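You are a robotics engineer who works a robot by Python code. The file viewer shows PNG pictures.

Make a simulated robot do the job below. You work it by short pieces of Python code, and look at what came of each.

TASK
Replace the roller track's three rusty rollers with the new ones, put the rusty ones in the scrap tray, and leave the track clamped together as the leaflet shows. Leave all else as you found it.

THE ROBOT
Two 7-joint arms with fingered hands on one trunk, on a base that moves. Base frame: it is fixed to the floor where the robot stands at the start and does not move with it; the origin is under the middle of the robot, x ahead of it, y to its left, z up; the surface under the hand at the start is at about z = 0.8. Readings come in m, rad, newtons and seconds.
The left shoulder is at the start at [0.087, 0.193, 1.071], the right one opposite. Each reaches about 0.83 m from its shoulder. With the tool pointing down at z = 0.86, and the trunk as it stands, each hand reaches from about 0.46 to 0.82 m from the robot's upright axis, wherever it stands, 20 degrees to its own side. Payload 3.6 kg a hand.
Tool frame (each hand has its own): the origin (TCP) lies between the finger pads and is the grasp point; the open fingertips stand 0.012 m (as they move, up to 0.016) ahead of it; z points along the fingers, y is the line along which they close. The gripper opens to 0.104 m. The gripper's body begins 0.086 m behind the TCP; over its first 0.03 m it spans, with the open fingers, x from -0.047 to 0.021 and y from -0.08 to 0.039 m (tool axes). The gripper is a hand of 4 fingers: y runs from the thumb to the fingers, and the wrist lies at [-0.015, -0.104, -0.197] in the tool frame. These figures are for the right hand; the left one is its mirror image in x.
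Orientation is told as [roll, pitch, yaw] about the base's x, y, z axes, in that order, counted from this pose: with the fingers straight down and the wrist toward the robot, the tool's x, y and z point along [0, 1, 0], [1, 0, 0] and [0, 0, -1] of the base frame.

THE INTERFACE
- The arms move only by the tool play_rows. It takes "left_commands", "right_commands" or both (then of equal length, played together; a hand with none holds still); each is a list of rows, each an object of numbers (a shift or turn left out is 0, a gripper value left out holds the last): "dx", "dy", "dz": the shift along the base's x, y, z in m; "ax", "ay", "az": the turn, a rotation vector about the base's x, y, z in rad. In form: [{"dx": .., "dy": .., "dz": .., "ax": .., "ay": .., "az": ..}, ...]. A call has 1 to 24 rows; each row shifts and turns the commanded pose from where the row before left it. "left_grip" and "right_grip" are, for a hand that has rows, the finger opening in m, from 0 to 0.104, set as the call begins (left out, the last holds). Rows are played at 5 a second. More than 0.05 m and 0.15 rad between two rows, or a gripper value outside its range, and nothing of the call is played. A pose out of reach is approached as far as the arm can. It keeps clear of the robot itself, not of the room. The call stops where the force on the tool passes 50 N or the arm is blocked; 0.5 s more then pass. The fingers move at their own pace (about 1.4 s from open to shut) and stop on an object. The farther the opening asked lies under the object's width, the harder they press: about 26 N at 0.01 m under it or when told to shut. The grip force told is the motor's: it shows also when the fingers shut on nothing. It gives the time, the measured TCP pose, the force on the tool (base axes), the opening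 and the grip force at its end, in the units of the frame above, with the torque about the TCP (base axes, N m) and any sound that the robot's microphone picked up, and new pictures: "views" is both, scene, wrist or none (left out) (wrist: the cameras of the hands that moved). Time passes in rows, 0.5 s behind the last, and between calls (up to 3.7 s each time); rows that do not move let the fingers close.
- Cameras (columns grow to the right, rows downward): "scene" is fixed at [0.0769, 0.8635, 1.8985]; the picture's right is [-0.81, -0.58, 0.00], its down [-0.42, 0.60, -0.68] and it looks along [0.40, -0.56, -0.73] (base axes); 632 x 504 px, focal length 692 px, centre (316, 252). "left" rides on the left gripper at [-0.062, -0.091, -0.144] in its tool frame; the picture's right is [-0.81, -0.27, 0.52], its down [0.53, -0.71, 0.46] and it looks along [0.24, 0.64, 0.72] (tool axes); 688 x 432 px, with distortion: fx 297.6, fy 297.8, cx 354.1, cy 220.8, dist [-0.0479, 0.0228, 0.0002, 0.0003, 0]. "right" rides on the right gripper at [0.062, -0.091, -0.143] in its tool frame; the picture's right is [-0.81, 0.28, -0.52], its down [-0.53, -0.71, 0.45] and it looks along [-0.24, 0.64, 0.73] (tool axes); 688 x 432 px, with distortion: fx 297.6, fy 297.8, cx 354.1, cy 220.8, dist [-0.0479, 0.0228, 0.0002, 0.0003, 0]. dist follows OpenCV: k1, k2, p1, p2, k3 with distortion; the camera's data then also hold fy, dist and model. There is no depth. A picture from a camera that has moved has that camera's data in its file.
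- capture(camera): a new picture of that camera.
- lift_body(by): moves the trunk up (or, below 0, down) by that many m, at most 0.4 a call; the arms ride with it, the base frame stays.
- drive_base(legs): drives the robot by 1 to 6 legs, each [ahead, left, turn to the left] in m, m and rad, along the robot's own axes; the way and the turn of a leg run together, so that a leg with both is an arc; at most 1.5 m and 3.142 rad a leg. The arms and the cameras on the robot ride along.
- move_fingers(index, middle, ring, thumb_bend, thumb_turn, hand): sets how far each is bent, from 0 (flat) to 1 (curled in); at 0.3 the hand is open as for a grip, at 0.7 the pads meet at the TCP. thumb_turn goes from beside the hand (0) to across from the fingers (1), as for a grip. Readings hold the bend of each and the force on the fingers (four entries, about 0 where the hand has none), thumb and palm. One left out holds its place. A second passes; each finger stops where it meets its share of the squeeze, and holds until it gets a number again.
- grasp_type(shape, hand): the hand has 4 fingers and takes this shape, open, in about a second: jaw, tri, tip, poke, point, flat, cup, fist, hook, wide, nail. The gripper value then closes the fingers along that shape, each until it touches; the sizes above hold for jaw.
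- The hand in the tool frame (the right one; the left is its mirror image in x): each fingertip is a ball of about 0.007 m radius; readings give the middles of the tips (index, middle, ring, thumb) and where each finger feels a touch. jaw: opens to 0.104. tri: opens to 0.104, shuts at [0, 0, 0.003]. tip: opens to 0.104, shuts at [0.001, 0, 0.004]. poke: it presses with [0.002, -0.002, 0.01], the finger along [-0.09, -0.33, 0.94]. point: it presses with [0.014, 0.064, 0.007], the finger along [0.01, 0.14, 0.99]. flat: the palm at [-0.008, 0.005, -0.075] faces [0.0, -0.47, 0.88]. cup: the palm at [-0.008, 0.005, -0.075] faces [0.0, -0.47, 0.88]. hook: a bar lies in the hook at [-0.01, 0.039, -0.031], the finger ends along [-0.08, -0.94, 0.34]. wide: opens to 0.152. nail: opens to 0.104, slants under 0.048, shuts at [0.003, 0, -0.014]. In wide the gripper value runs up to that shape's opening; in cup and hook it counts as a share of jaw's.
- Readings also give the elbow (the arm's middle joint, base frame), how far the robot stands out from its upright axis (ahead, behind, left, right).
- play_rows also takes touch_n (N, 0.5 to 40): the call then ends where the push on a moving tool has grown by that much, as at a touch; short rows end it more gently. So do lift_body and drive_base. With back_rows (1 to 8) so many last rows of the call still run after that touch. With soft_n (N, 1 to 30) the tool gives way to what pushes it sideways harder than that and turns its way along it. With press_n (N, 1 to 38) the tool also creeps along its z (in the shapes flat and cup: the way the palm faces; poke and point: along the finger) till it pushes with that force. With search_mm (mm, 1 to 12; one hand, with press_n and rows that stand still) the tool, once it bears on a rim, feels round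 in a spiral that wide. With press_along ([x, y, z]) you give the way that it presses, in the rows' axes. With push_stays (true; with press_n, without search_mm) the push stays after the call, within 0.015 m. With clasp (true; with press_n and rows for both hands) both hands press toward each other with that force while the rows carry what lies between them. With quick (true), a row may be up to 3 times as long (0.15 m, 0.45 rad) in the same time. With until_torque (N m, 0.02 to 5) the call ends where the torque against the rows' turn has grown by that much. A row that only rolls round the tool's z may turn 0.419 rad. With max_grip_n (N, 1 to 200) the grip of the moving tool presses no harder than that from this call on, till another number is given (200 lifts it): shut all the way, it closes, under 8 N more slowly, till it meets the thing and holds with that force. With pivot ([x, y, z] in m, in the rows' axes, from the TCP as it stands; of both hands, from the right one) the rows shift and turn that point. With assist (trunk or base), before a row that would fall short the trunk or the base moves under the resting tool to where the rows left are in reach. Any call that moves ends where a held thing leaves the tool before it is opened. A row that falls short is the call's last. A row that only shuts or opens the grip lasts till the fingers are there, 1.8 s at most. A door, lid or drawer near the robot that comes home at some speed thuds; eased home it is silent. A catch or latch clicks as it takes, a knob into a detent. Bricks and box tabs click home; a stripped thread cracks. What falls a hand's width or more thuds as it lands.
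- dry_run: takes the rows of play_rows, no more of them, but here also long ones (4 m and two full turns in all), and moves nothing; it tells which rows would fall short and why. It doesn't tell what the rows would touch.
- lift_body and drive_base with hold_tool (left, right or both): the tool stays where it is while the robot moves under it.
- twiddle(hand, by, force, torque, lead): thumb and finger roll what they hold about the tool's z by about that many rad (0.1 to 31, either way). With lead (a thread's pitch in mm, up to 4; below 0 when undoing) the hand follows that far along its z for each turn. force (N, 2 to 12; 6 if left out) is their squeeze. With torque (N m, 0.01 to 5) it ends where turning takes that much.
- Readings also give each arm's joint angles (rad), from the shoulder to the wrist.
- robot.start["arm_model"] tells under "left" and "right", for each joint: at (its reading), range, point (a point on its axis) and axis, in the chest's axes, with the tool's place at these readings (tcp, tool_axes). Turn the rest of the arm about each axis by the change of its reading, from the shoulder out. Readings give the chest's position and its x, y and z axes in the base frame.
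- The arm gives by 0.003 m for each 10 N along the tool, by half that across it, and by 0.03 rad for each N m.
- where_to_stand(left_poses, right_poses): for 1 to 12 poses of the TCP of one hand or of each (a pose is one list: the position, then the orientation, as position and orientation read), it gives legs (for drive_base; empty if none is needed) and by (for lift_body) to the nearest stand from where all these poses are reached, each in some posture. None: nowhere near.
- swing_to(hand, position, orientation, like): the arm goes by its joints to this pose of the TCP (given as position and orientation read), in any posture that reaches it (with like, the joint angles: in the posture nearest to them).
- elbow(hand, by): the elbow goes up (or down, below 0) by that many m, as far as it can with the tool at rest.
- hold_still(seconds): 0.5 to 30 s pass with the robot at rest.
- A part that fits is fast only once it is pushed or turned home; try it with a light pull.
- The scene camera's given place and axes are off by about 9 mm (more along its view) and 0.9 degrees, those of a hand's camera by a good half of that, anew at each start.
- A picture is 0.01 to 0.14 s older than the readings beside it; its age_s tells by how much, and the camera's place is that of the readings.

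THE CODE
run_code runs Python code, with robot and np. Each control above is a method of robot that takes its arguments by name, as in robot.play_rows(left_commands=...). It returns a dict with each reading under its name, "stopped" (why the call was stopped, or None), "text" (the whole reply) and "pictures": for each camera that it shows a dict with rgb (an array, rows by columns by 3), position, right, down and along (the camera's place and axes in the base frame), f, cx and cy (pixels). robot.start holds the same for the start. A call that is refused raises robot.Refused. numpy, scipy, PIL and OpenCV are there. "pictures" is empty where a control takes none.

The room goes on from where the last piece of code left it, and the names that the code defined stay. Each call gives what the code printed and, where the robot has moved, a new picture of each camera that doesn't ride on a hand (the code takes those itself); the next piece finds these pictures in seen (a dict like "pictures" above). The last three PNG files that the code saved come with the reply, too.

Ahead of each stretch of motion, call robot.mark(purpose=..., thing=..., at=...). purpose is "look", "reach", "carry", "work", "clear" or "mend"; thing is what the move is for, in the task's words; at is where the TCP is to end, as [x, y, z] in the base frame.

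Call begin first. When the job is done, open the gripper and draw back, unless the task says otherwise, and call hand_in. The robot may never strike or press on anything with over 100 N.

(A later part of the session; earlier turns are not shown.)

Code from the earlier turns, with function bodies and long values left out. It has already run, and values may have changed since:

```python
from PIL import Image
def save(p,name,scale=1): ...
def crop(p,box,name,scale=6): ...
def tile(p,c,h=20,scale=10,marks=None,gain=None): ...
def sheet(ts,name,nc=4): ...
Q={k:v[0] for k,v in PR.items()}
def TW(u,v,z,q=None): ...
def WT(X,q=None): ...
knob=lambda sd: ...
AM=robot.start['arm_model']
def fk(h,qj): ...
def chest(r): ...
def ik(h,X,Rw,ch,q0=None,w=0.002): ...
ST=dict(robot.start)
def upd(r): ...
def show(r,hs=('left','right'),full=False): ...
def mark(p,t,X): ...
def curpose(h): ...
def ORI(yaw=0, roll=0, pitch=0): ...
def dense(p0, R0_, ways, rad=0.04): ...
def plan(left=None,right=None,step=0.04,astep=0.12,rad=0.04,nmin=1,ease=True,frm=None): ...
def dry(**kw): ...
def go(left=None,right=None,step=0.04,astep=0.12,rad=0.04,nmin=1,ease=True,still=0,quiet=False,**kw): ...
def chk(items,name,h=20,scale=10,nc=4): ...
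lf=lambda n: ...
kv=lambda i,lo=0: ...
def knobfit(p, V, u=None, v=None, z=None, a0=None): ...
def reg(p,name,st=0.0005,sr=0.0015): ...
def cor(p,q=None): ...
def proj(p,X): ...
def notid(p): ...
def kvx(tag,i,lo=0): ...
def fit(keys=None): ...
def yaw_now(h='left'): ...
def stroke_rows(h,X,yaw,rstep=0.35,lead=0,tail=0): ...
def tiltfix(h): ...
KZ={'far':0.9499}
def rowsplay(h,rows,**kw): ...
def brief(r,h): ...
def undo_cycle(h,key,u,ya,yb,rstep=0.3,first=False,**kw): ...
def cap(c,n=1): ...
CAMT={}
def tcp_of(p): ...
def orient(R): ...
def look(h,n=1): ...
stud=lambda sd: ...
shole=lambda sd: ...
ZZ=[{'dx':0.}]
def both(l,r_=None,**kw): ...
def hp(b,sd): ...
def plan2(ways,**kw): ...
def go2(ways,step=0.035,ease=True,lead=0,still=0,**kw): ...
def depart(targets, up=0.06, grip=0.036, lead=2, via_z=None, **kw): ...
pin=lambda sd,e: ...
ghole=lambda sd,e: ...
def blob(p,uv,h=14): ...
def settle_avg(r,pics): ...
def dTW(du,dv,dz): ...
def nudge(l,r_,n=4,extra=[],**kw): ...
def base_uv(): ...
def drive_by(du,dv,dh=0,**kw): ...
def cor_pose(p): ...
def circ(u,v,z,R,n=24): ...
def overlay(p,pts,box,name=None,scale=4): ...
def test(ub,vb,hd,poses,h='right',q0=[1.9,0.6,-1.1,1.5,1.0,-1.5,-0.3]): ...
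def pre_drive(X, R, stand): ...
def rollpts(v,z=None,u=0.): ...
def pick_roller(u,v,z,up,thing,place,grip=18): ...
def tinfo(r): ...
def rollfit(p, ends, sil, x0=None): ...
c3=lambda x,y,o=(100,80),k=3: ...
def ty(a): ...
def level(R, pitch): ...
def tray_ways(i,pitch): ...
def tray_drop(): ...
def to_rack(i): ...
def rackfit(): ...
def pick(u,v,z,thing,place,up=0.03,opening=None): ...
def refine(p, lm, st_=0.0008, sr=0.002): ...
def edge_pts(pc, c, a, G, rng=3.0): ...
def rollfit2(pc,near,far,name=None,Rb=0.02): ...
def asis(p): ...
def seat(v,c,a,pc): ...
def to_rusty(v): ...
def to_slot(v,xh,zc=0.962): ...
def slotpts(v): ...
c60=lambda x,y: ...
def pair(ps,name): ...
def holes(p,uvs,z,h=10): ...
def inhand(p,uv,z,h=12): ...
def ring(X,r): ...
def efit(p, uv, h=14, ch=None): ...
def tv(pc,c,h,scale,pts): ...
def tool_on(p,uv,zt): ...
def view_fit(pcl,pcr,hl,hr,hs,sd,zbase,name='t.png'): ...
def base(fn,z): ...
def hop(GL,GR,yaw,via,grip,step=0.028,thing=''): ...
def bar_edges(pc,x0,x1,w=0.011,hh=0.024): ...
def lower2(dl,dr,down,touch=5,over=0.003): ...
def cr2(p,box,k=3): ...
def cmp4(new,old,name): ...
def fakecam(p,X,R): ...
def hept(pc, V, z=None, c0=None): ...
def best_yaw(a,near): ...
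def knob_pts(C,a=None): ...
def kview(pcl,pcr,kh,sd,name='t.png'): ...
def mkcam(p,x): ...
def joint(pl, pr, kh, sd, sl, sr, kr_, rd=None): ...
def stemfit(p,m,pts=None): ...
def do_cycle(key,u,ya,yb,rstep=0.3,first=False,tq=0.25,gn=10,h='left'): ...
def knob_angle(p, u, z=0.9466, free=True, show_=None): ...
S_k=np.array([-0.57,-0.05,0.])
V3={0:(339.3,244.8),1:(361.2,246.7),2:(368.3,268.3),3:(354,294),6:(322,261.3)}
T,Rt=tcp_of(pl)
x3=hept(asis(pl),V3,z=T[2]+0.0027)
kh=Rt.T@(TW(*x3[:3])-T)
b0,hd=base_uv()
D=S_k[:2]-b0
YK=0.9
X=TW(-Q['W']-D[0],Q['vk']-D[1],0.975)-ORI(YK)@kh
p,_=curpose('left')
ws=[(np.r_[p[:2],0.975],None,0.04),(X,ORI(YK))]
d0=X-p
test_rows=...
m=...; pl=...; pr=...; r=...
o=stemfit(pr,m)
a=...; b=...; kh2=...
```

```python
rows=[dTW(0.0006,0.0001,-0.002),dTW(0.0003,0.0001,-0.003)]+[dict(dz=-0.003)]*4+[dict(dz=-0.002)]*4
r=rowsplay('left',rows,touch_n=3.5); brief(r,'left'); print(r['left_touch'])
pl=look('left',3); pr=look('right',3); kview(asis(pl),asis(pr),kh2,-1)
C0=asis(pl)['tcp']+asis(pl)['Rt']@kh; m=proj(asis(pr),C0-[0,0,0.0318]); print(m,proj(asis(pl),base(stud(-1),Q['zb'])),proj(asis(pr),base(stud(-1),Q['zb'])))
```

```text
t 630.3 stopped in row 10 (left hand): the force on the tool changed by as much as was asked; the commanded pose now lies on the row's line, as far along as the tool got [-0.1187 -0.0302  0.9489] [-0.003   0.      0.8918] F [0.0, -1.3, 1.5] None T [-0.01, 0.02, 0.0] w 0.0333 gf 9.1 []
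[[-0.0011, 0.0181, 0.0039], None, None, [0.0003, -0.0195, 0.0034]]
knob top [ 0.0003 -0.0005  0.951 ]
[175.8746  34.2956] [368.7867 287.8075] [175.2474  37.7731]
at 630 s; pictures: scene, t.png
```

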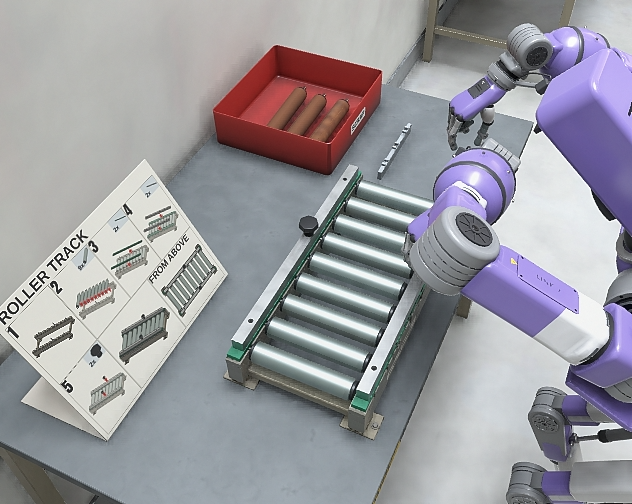

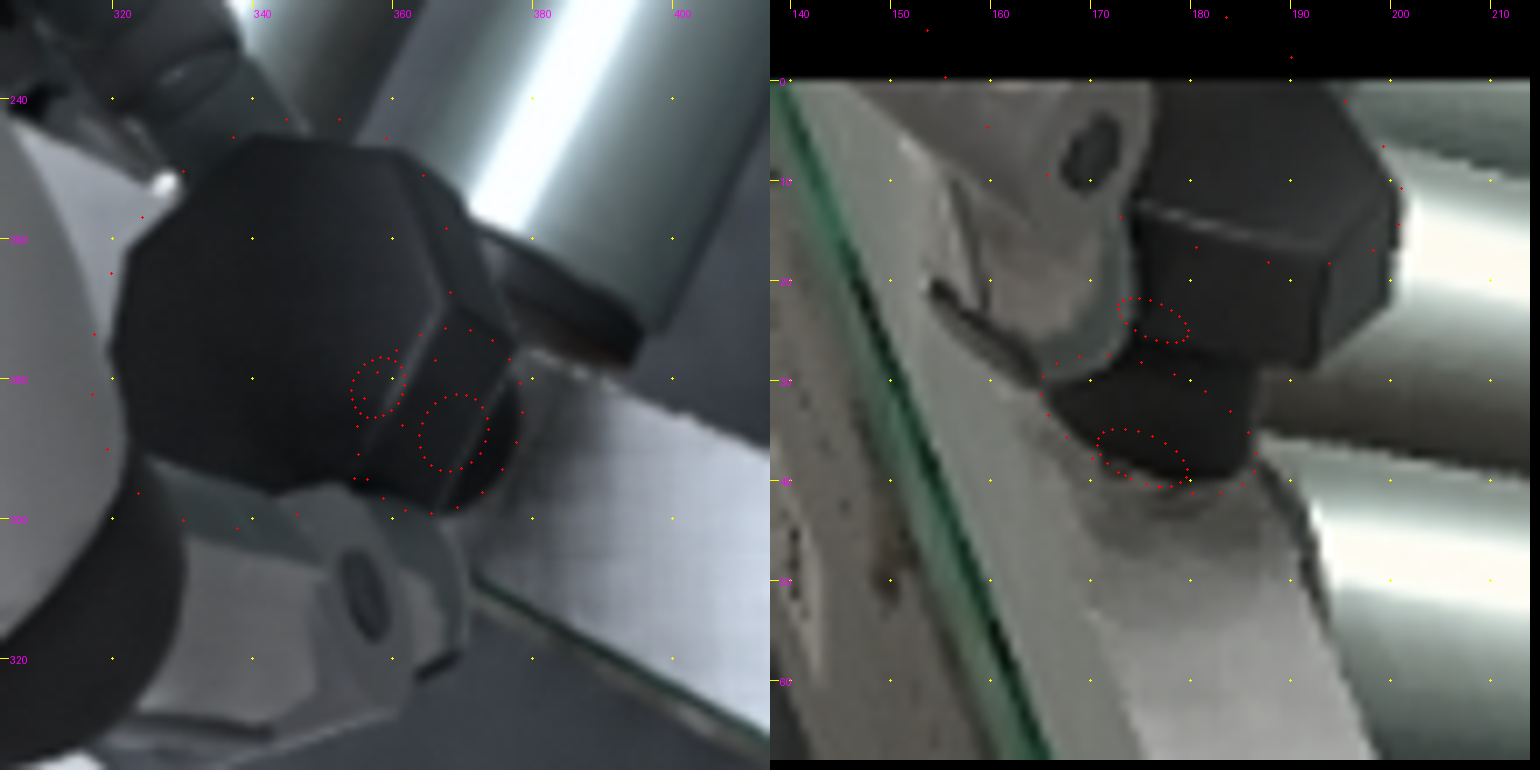

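```python
KZ['near']=0.952; mark('work','near knob',TW(-0.118,Q['vk'],0.944)); NP=[pr]
YA_,YB_=0.89,0.89-8*np.pi/7
r=do_cycle('near',-Q['W'],YA_,YB_,first=True); NP.append(look('right',3))
for i in range(2):
    if r['stopped']: break
    r=do_cycle('near',-Q['W'],YA_,YB_); NP.append(look('right',3))
sheet([tile(p,(177,28),28,8) for p in NP],'t.png',3)
pl=look('left',2); tile(pl,(345,270),50,7,gain=0.7).save('u.png')
```

```text
from [-0.1171 -0.0307  0.9484] t 633.4 None [-0.1179 -0.0303  0.9488] [ 0.      0.     -2.7022] F [0.6, -2.9, 1.2] None T [-0.04, 0.06, 0.05] w 0.0342 gf 9.6 []
  turned 3.6 top should be 0.9513 [[0.0006, 0.0196, 0.0041], None, None, [0.0015, -0.0194, 0.003]]
  from [-0.119  -0.029   0.9479] t 641.9 None [-0.1188 -0.0314  0.9459] [ 0.001  -0.002  -2.7092] F [-0.4, -4.0, 2.1] None T [-0.03, 0.06, 0.03] w 0.0336 gf 9.5 []
  turned 7.2 top should be 0.9506 [[-0.0001, 0.0197, 0.0039], None, None, [0.0018, -0.0193, 0.0031]]
  from [-0.1187 -0.0281  0.9469] t 649.8 None [-0.1184 -0.0306  0.9465] [ 0.002  -0.001  -2.7062] F [3.5, -5.9, 1.4] None T [-0.04, -0.01, 0.04] w 0.0328 gf 10.5 []
  turned 10.8 top should be 0.9499 [[-0.0004, 0.0198, 0.0039], None, None, [0.0001, -0.0192, 0.002]]
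at 650 s; pictures: scene, t.png, u.png
```

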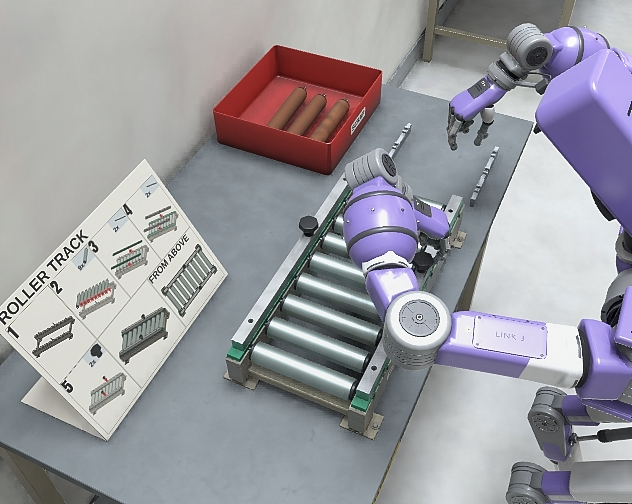

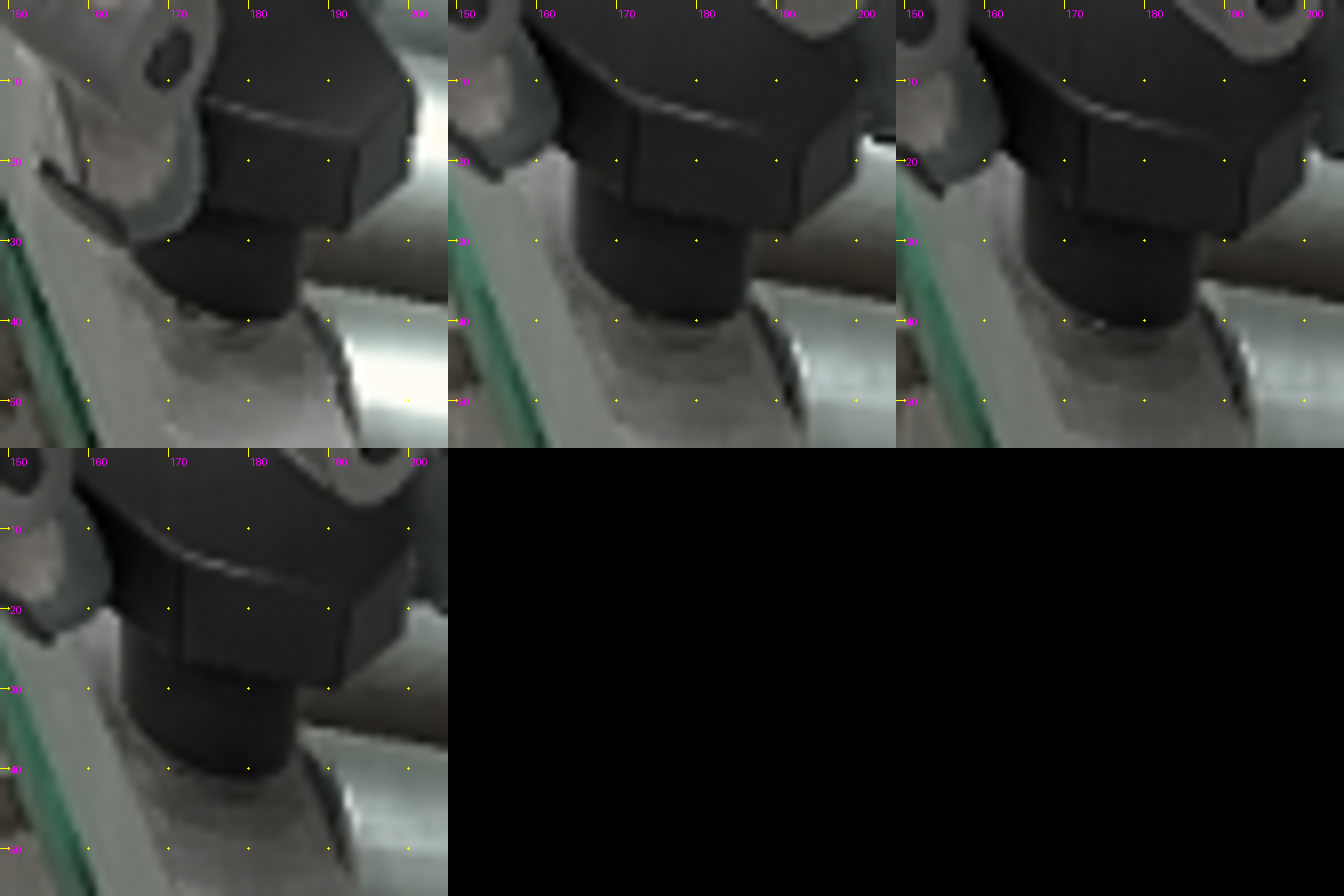

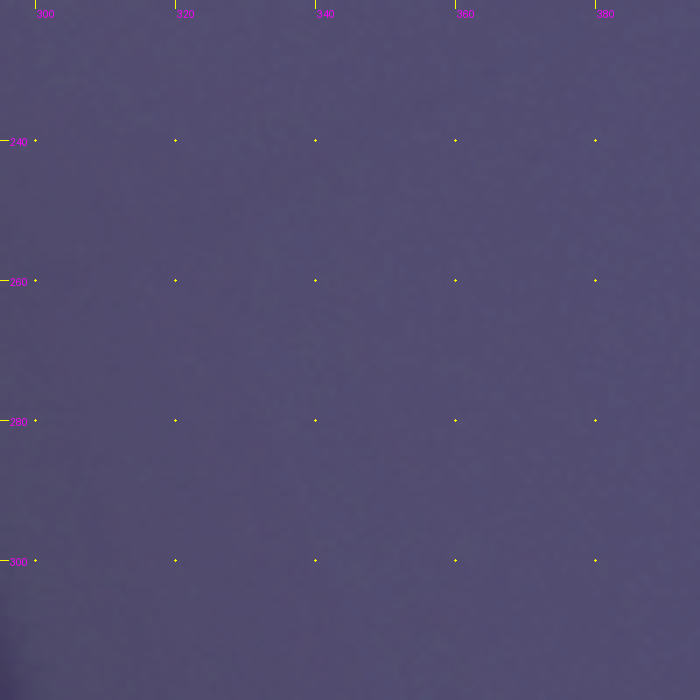

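```python
pr=look('right',2); pair([(pl,pr)],'a.png'); ps=cap('scene',3); crop(ps,(330,130,490,330),'c.png',5)
print(ST['left_joint angles'],np.round(AM['left']['range'],2),ST['left_elbow'])
print(robot.dry_run(left_commands=[dict(az=0.3366)]*12+[dict(az=-0.3264)]*11)['text'])
```

```text
[2.175, 0.377, -1.354, 1.421, 2.21, -1.796, -1.508] [[-1.15  2.97]
 [-0.4   2.57]
 [-2.57  2.57]
 [ 0.03  2.51]
 [-2.86  2.86]
 [-2.01  2.01]
 [-3.    3.  ]] [0.3033, 0.2876, 1.0827]
every row is in reach
left fingertips at the last pose, as now bent (base frame): [[0.402, 0.025, 0.941], [0.422, 0.044, 1.003], [0.437, 0.037, 1.01], [0.428, 0.066, 0.942]]
at 650 s; pictures: scene, a.png, c.png
```

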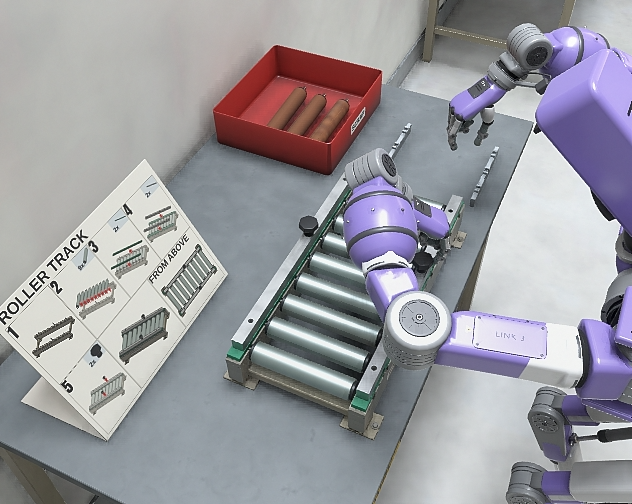

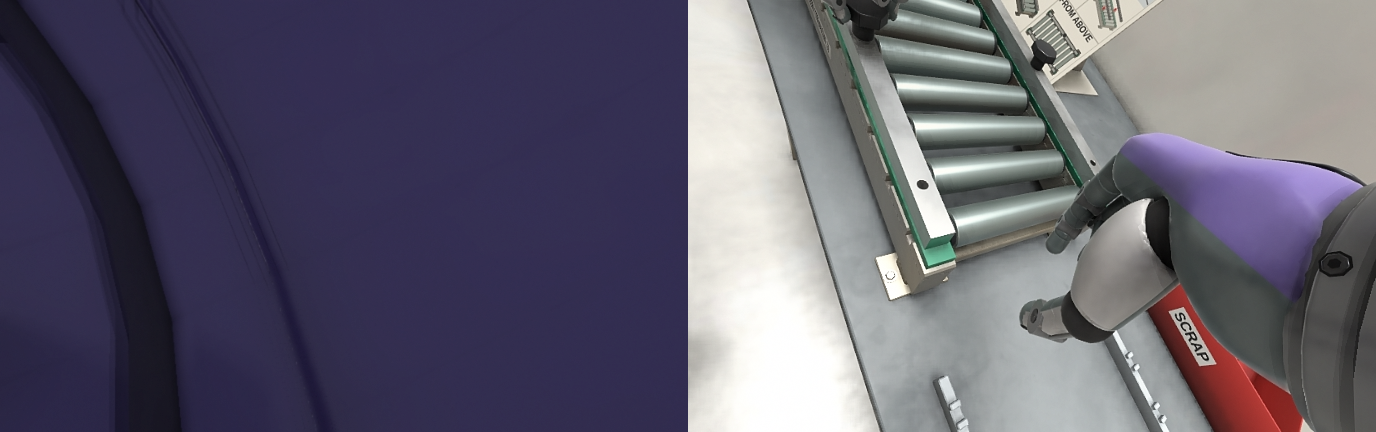

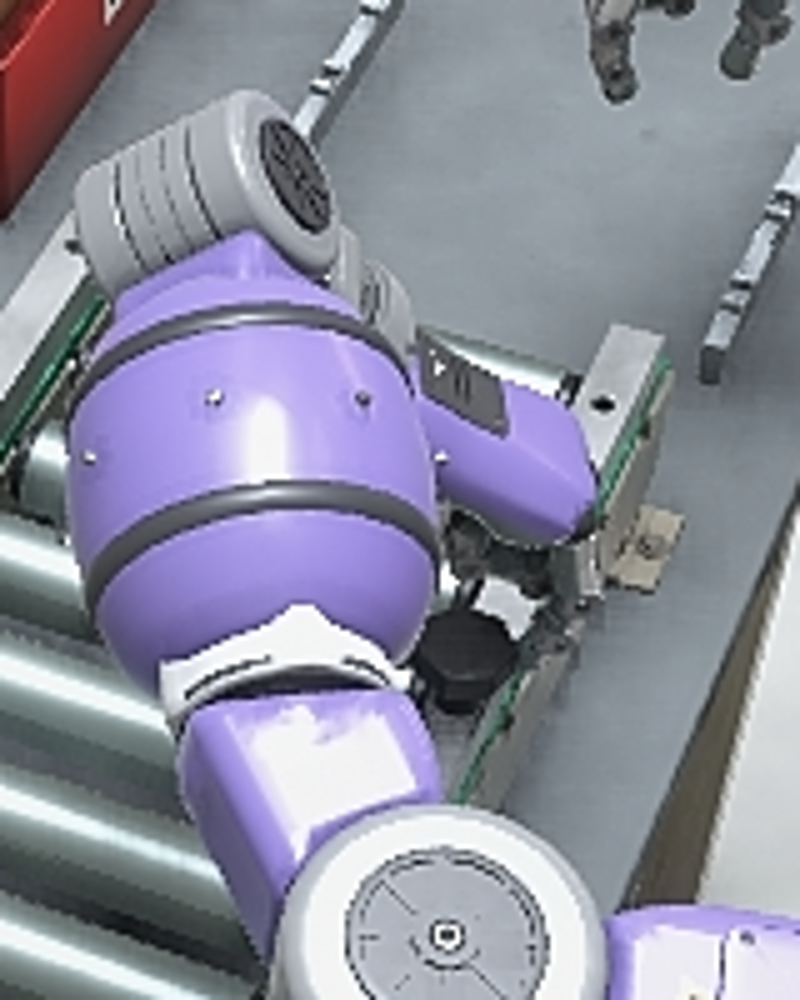

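```python
ch=chest(ST); q=np.array(ST['left_joint angles']); X=np.array(ST['left_position'])
for y in np.arange(-2.7,1.9,0.3):
    q,e,er=ik('left',X,ORI(y),ch,q); _,_,pts=fk('left',q); pts=[ch[0]+ch[1]@np.array(p_) for p_ in pts]
    cam=X+ORI(y)@CAMT['left'][0]; E,Wr=pts[3],X+ORI(y)@np.array([0.015,-0.104,-0.197]); a_=(E-Wr)/np.linalg.norm(E-Wr); t=max(0,(cam-Wr)@a_)
    print(round(y,2),np.round(q,2),'err %.4f'%e,'along %.3f dist %.3f'%(t,np.linalg.norm(cam-Wr-t*a_)),'elbow',WT(E))
```

```text
-2.7 [ 2.18  0.38 -1.35  1.42  2.21 -1.8  -1.51] err 0.0000 along 0.088 dist 0.035 elbow [-0.1838  0.2288  1.082 ]
-2.4 [ 2.17  0.48 -1.35  1.53  2.19 -1.61 -1.26] err 0.0000 along 0.084 dist 0.042 elbow [-0.1943  0.2591  1.0806]
-2.1 [ 2.18  0.58 -1.36  1.66  2.14 -1.43 -0.99] err 0.0000 along 0.073 dist 0.060 elbow [-0.2078  0.288   1.0816]
-1.8 [ 2.2   0.67 -1.38  1.81  2.04 -1.25 -0.68] err 0.0000 along 0.053 dist 0.078 elbow [-0.2226  0.3126  1.0861]
-1.5 [ 2.23  0.75 -1.42  1.94  1.88 -1.11 -0.31] err 0.0000 along 0.026 dist 0.091 elbow [-0.2358  0.3306  1.0938]
-1.2 [ 2.27  0.78 -1.46  2.07  1.66 -1.06  0.12] err 0.0000 along 0.000 dist 0.094 elbow [-0.2439  0.3398  1.1021]
-0.9 [ 2.3   0.78 -1.48  2.17  1.43 -1.11  0.58] err 0.0000 along 0.000 dist 0.094 elbow [-0.2439  0.3386  1.1092]
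-0.6 [ 2.33  0.73 -1.49  2.24  1.26 -1.26  1.  ] err 0.0000 along 0.000 dist 0.094 elbow [-0.2356  0.3263  1.1174]
-0.3 [ 2.37  0.64 -1.52  2.27  1.18 -1.45  1.36] err 0.0000 along 0.000 dist 0.094 elbow [-0.2223  0.3036  1.1281]
-0.0 [ 2.4   0.53 -1.54  2.24  1.18 -1.65  1.69] err 0.0000 along 0.000 dist 0.094 elbow [-0.2083  0.2736  1.1388]
0.3 [ 2.41  0.42 -1.56  2.18  1.24 -1.83  1.99] err 0.0000 along 0.000 dist 0.094 elbow [-0.1968  0.2414  1.1462]
0.6 [ 2.42  0.32 -1.57  2.07  1.34 -1.97  2.26] err 0.0000 along 0.000 dist 0.094 elbow [-0.1887  0.2114  1.1487]
0.9 [ 2.48  0.24 -1.64  1.95  1.5  -2.01  2.53] err 0.0000 along 0.000 dist 0.094 elbow [-0.1887  0.1856  1.1663]
1.2 [ 2.54  0.17 -1.73  1.81  1.68 -2.01  2.76] err 0.0000 along 0.000 dist 0.094 elbow [-0.1917  0.1636  1.1822]
1.5 [ 2.57  0.11 -1.79  1.67  1.85 -2.01  2.96] err 0.0000 along 0.000 dist 0.094 elbow [-0.1939  0.147   1.1899]
1.8 [ 2.82 -0.03 -2.15  1.54  2.24 -1.77  3.  ] err 0.0000 along 0.000 dist 0.094 elbow [-0.2279  0.1059  1.2492]
at 650 s; pictures: none, as the robot has not moved
```

```python
YA_,YB_=1.34,1.34-np.pi
def yaw_now(h='left'): return (ST[h+'_orientation'][2]-Q['th']+np.pi)%(2*np.pi)-np.pi
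for i in range(4):
    r=do_cycle('near',-Q['W'],YA_,YB_); NP.append(look('right',3))
    if r['stopped']: break
sheet([tile(p,(177,28),28,8) for p in NP[-5:]],'t.png',3)
pl=look('left',2); save(pl,'u.png',1.5)
```

```text
from [-0.1196 -0.0292  0.9477] t 657.9 None [-0.1181 -0.0301  0.9457] [ 0.006  -0.003  -1.8082] F [3.3, -3.9, 2.2] None T [-0.08, 0.01, 0.06] w 0.0353 gf 9.9 []
  turned 13.96 top should be 0.9492 [[-0.0019, 0.0208, 0.0039], None, None, [0.0, -0.0187, 0.0029]]
  from [-0.119  -0.0289  0.9462] t 665.8 None [-0.1191 -0.0294  0.9429] [-0.001   0.003  -1.7982] F [1.4, -2.1, 2.7] None T [-0.04, 0.01, 0.02] w 0.0355 gf 9.9 []
  turned 17.1 top should be 0.9486 [[-0.0011, 0.0211, 0.0044], None, None, [0.0001, -0.0178, 0.0021]]
  from [-0.1194 -0.0293  0.9456] t 672.6 None [-0.1181 -0.0296  0.9442] [-0.002  -0.004  -1.8102] F [-2.0, -2.1, 3.6] None T [-0.05, -0.02, 0.05] w 0.0329 gf 9.4 []
  turned 20.25 top should be 0.948 [[-0.0002, 0.0209, 0.0042], None, None, [0.0007, -0.019, 0.0033]]
  from [-0.1178 -0.0295  0.9442] t 680.5 None [-0.1179 -0.0304  0.9457] [-0.001   0.002  -1.8022] F [-2.0, -3.6, 2.5] None T [-0.04, 0.0, 0.05] w 0.034 gf 10.3 []
  turned 23.4 top should be 0.9473 [[0.0002, 0.0211, 0.0037], None, None, [0.0, -0.0181, 0.0032]]
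at 681 s; pictures: scene, t.png, u.png
```

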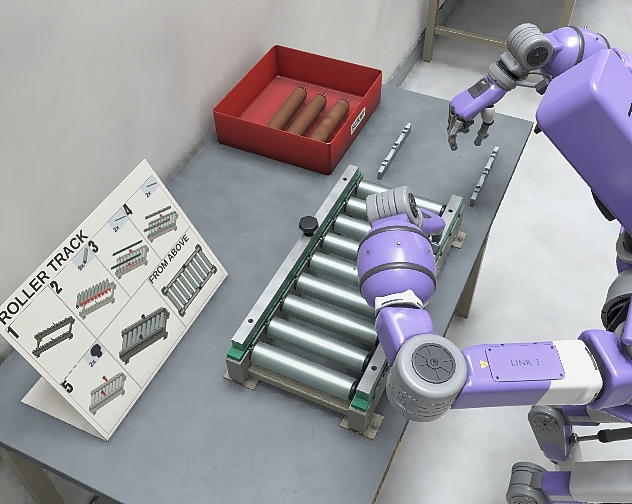

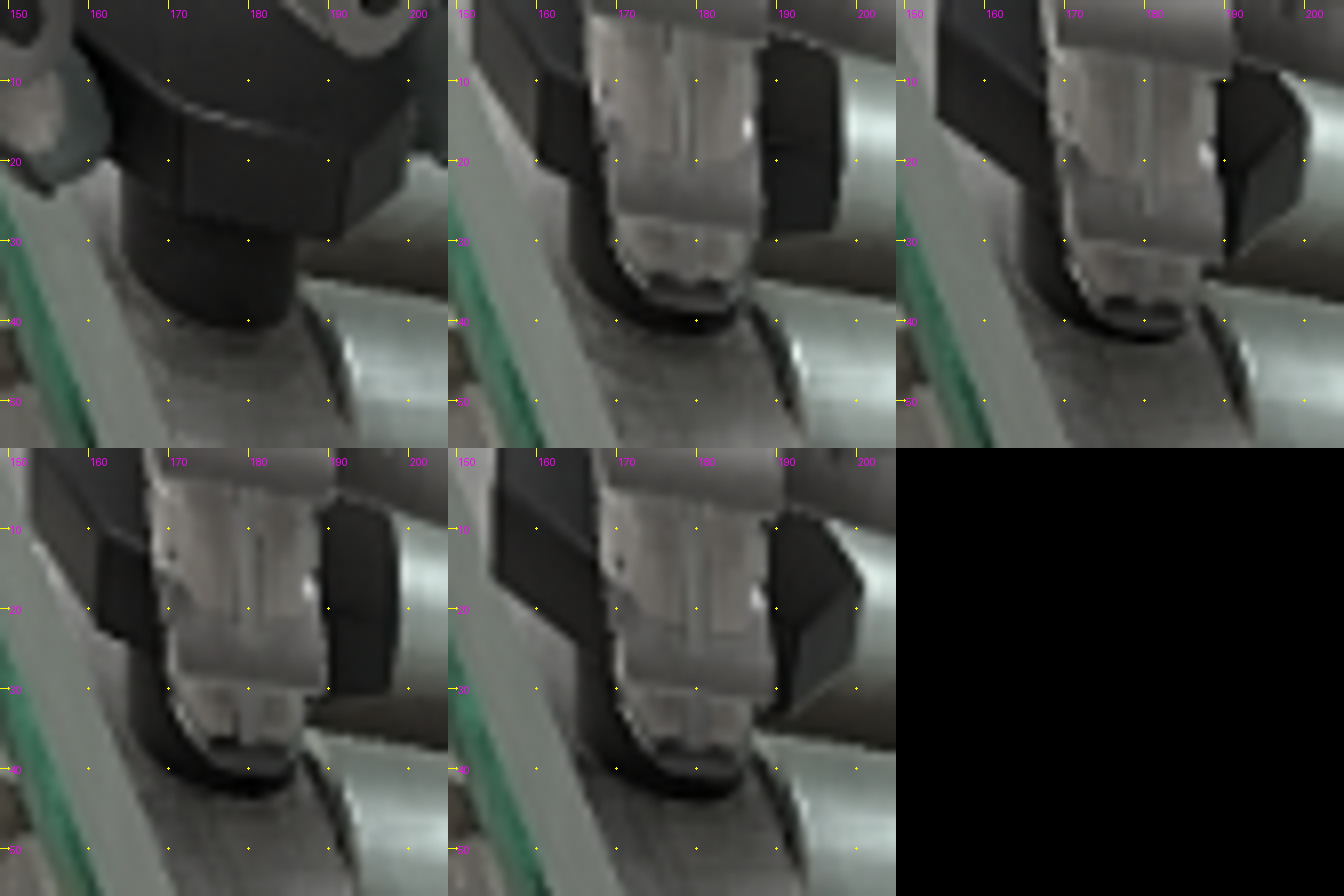

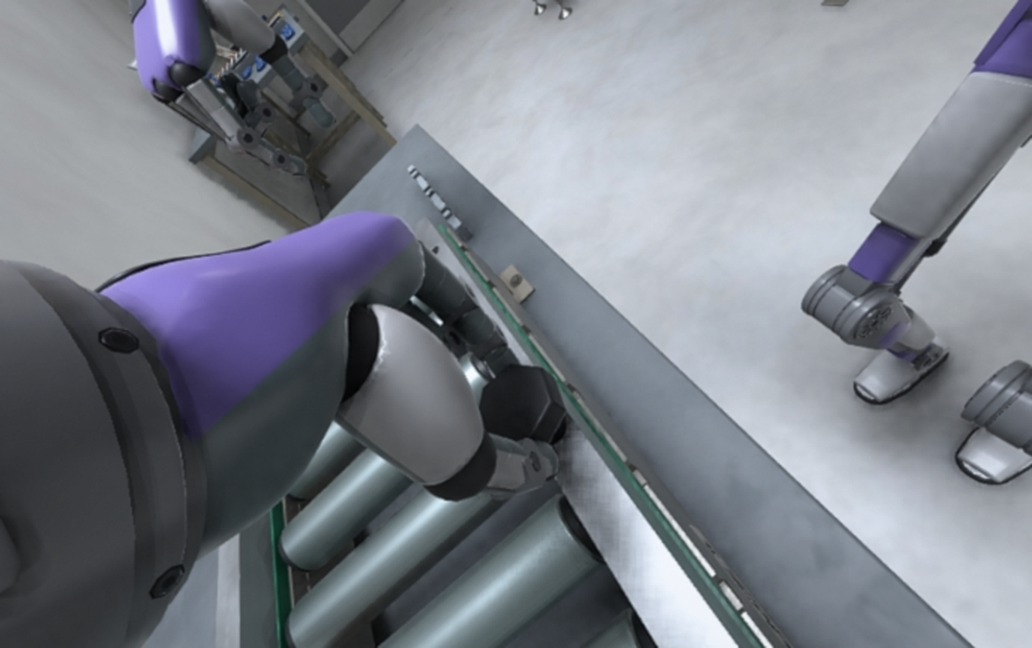

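```python
r=do_cycle('near',-Q['W'],YA_,YB_,rstep=0.22,tq=0.42,gn=16); print(r['left_fingertips']); NP.append(look('right',3))
pl=look('left',2); a1,im=knob_angle(pl,-Q['W']); sheet([im.resize((450,450)),tile(NP[-1],(177,28),28,8)],'t.png',2); print('rel',(a1-yaw_now())%(2*np.pi/7))
```

```text
from [-0.1166 -0.03    0.9438] t 689.5 None [-0.1191 -0.0305  0.9426] [-0.004  -0.003  -1.8032] F [-4.4, -2.8, 1.8] None T [-0.05, 0.03, 0.17] w 0.0333 gf 16.0 []
  turned 26.54 top should be 0.9467 [[0.0011, 0.0201, 0.0036], None, None, [-0.0007, -0.0192, 0.0035]]
[[0.0005, 0.0238, 0.0039], [0.0086, -0.0038, -0.0587], [0.025, -0.0044, -0.0654], [-0.0017, -0.0236, 0.0033]]
left angle 0.3 shift [-3. -0.] score 0.719
rel 0.3071454275359735
at 689 s; pictures: scene, t.png
```

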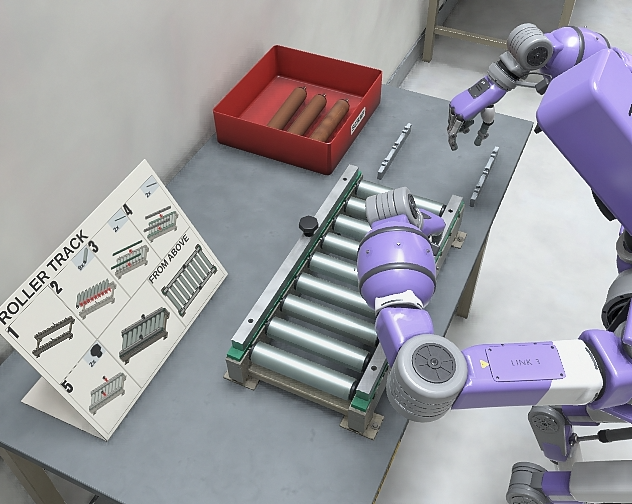

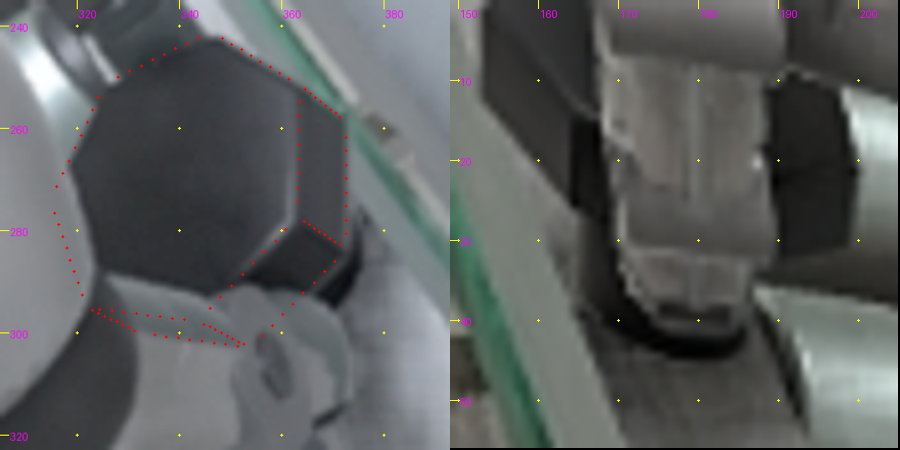

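```python
ya=best_yaw(a1,0.45); print(ya)
r=do_cycle('near',-Q['W'],ya,ya-2.05,rstep=0.105,tq=0.45,gn=17); print(r['left_fingertips'],[l for l in r['text'].split('\n') if not l.startswith(('left','right','chest','trunk','robot','stands','clock'))]); NP.append(look('right',3))
pl=look('left',2); a2,im=knob_angle(pl,-Q['W']); sheet([im.resize((450,450)),tile(NP[-1],(177,28),28,8)],'t.png',2); print('rel',(a2-yaw_now())%(2*np.pi/7),'knob turned (mod 0.9)',(a1-a2)%(2*np.pi/7),'hand',ya-yaw_now())
```

```text
0.5243994752564138
  from [-0.1182 -0.0287  0.9427] t 700.1 stopped in row 15 (left hand): the torque grew by the amount asked; the commanded pose is now the measured one [-0.1162 -0.0313  0.9435] [ 0.001  -0.001  -0.6682] F [0.1, -0.3, 0.2] None T [0.05, -0.04, 0.41] w 0.033 gf 16.8 []
  turned 27.73 top should be 0.9465 [[0.0002, 0.0196, 0.0044], None, None, [-0.0008, -0.0199, 0.0029]]
[[0.0004, 0.0231, 0.0028], [0.0086, -0.002, -0.0587], [0.025, -0.0044, -0.0656], [-0.0017, -0.0251, 0.0017]] ['stopped in row 15 (left hand): the torque grew by the amount asked; the commanded pose is now the measured one']
left angle 0.195 shift [ 1.  -0.4] score 0.982
rel 0.8603114223325543 knob turned (mod 0.9) 0.10499999999999998 hand 1.189710897588968
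at 700 s; pictures: scene, t.png
```

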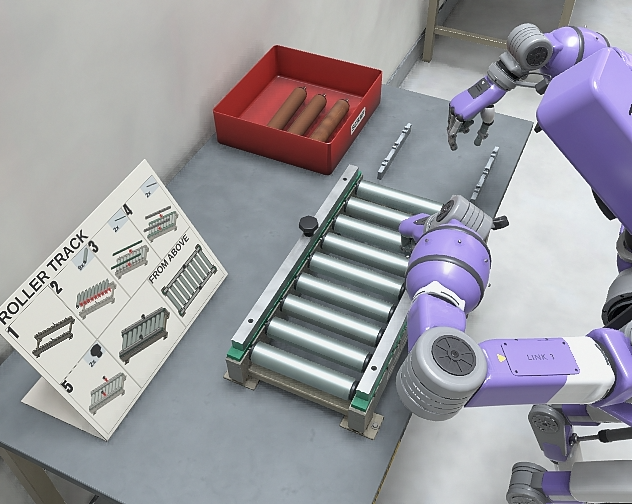

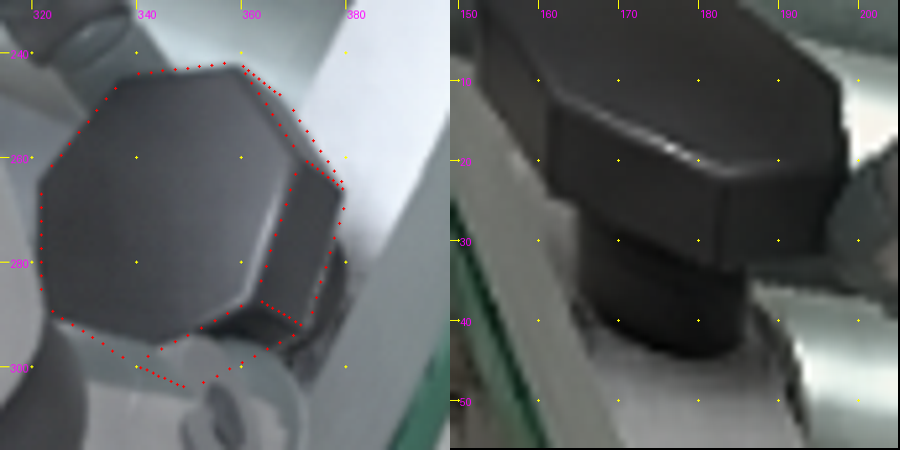

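```python
p,_=curpose('left'); q,_=curpose('right')
XL=TW(-0.17,0.2,1.06); XR=TW(-0.16,-0.31,1.06)
rows=plan(left=[(np.r_[p[:2],1.0],None,0.025),(XL,ORI(-0.1))],right=[(q,None,0.0001),(XR,ORI(0.3))],step=0.035,astep=0.12)
for k in rows: rows[k]=ZZ*3+rows[k]
d=robot.dry_run(**rows)['text']; assert 'every row' in d,d
mark('clear','near knob',XL)
r=upd(robot.play_rows(**rows,left_grip=0.06,right_grip=0.06)); show(r)
pl=look('left',3); pr=look('right',3); ps=cap('scene',3)
save(pl,'l.png',2); save(pr,'r.png',2); save(ps,'s.png',2)
```

```text
t 704.3 stopped: None
  left uvz [-0.17    0.1982  1.0586] ori [-0.004  -0.005  -0.1062] F [0.4, 0.3, 0.6] T [-0.01, -0.01, -0.02] w 0.0612 gf 0.1 ff [0.0, 0.0, 0.1, 0.1, 0.1, 0.0]
  right uvz [-0.1619 -0.3097  1.0602] ori [ 0.004  -0.003   0.3018] F [-0.1, 0.4, -0.4] T [0.01, -0.01, 0.02] w 0.0604 gf 0.0 ff [0.0, 0.0, 0.1, 0.1, 0.0, 0.0]
  | left joints allow a turn about the tool's z of: [2.618, -0.873]
  | right joints allow a turn about the tool's z of: [1.222, -2.443]
at 704 s; pictures: scene, l.png, r.png, s.png
```

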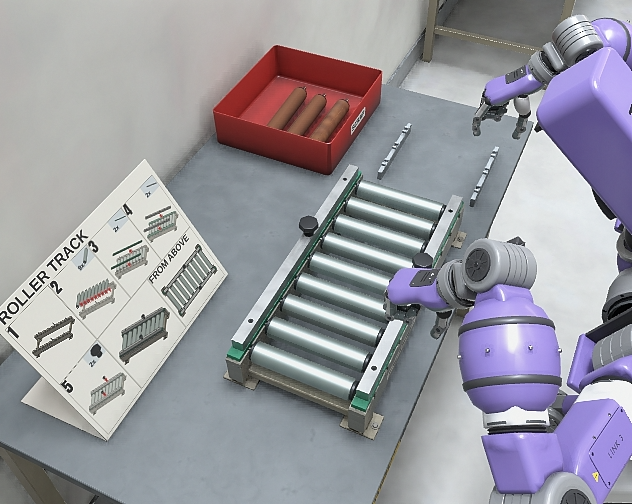

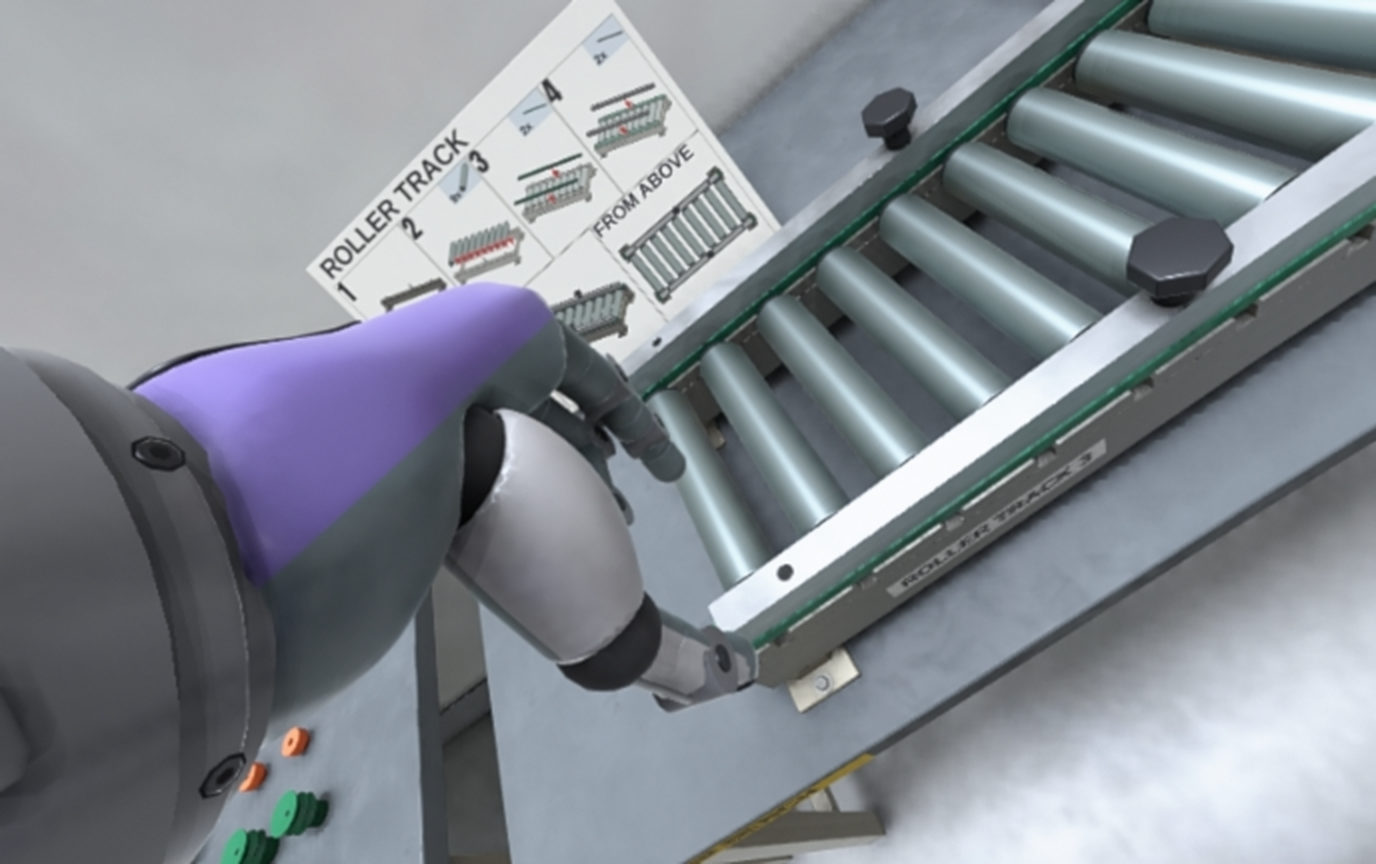

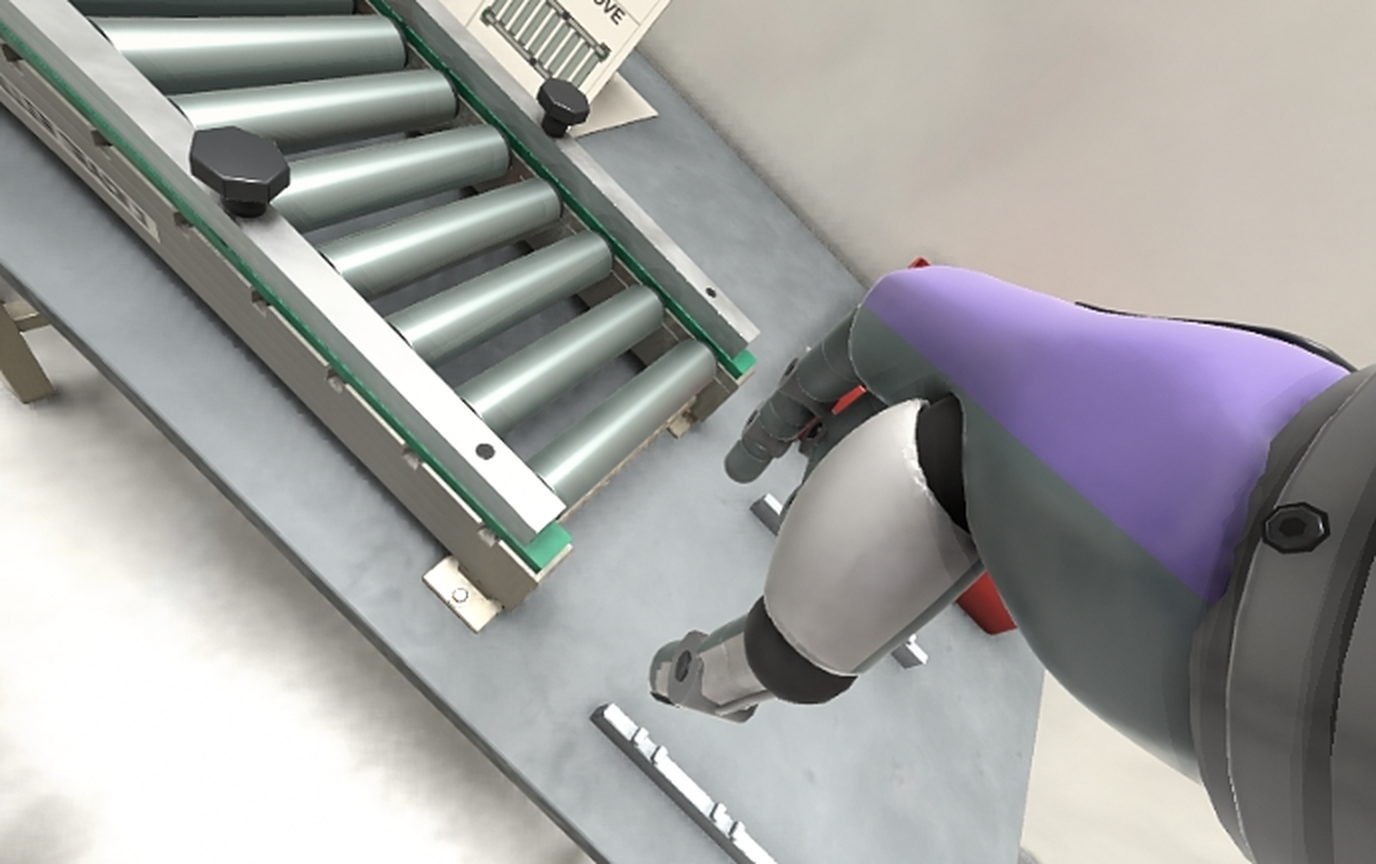

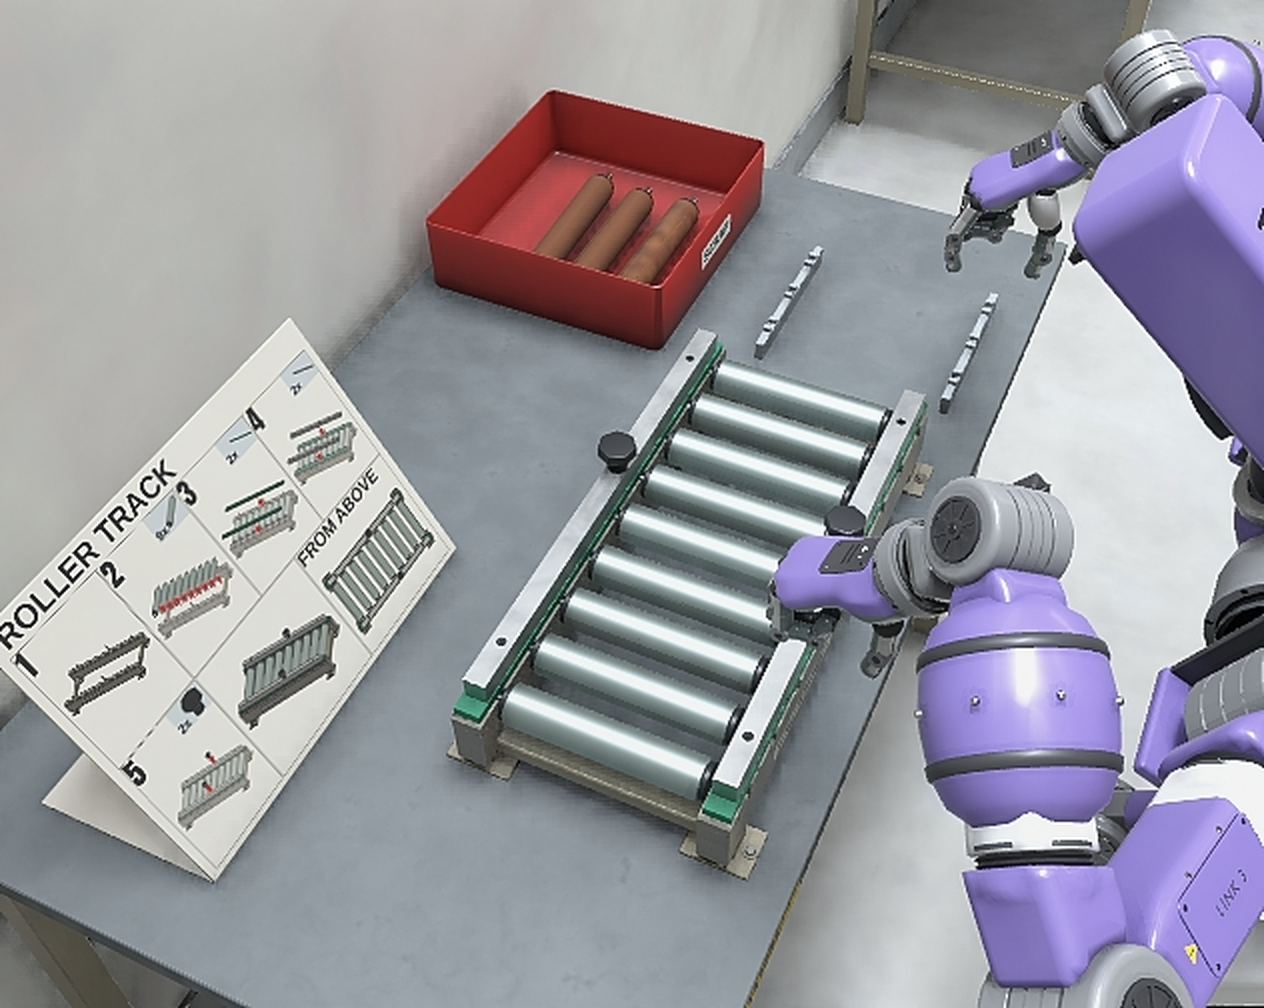

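```python
s0=robot.start['pictures']['scene']['rgb'].astype(float); s1=ps['rgb'].astype(float)
k=np.median(s1[300:,:200])/np.median(s0[300:,:200]); df=np.clip(np.abs(s1-s0*k).max(2)*3,0,255).astype(np.uint8)
im=Image.new('RGB',(1264,1008)); im.paste(Image.fromarray(s0.astype(np.uint8)),(0,0)); im.paste(Image.fromarray(ps['rgb']),(632,0)); im.paste(Image.fromarray(df).convert('RGB'),(0,504))
p0=dict(rgb=s0.astype(np.uint8))
for j,c in enumerate(((308,228),(422,262))):
    im.paste(tile(p0,c,18,7),(700,504+252*j)); im.paste(tile(ps,c,18,7),(970,504+252*j))
im.save('d.png')
ts=[]
for p_ in (pl,pr):
    for sd in (1,-1):
        C=knob(sd)(Q); ts.append(tv(asis(p_),proj(asis(p_),C-[0,0,0.014]),36,7,[ring(C,0.0191),ring(np.r_[C[:2],Q['zb']],0.0097)]))
sheet(ts,'t.png',2)
```

```text
at 704 s; pictures: d.png, t.png
```

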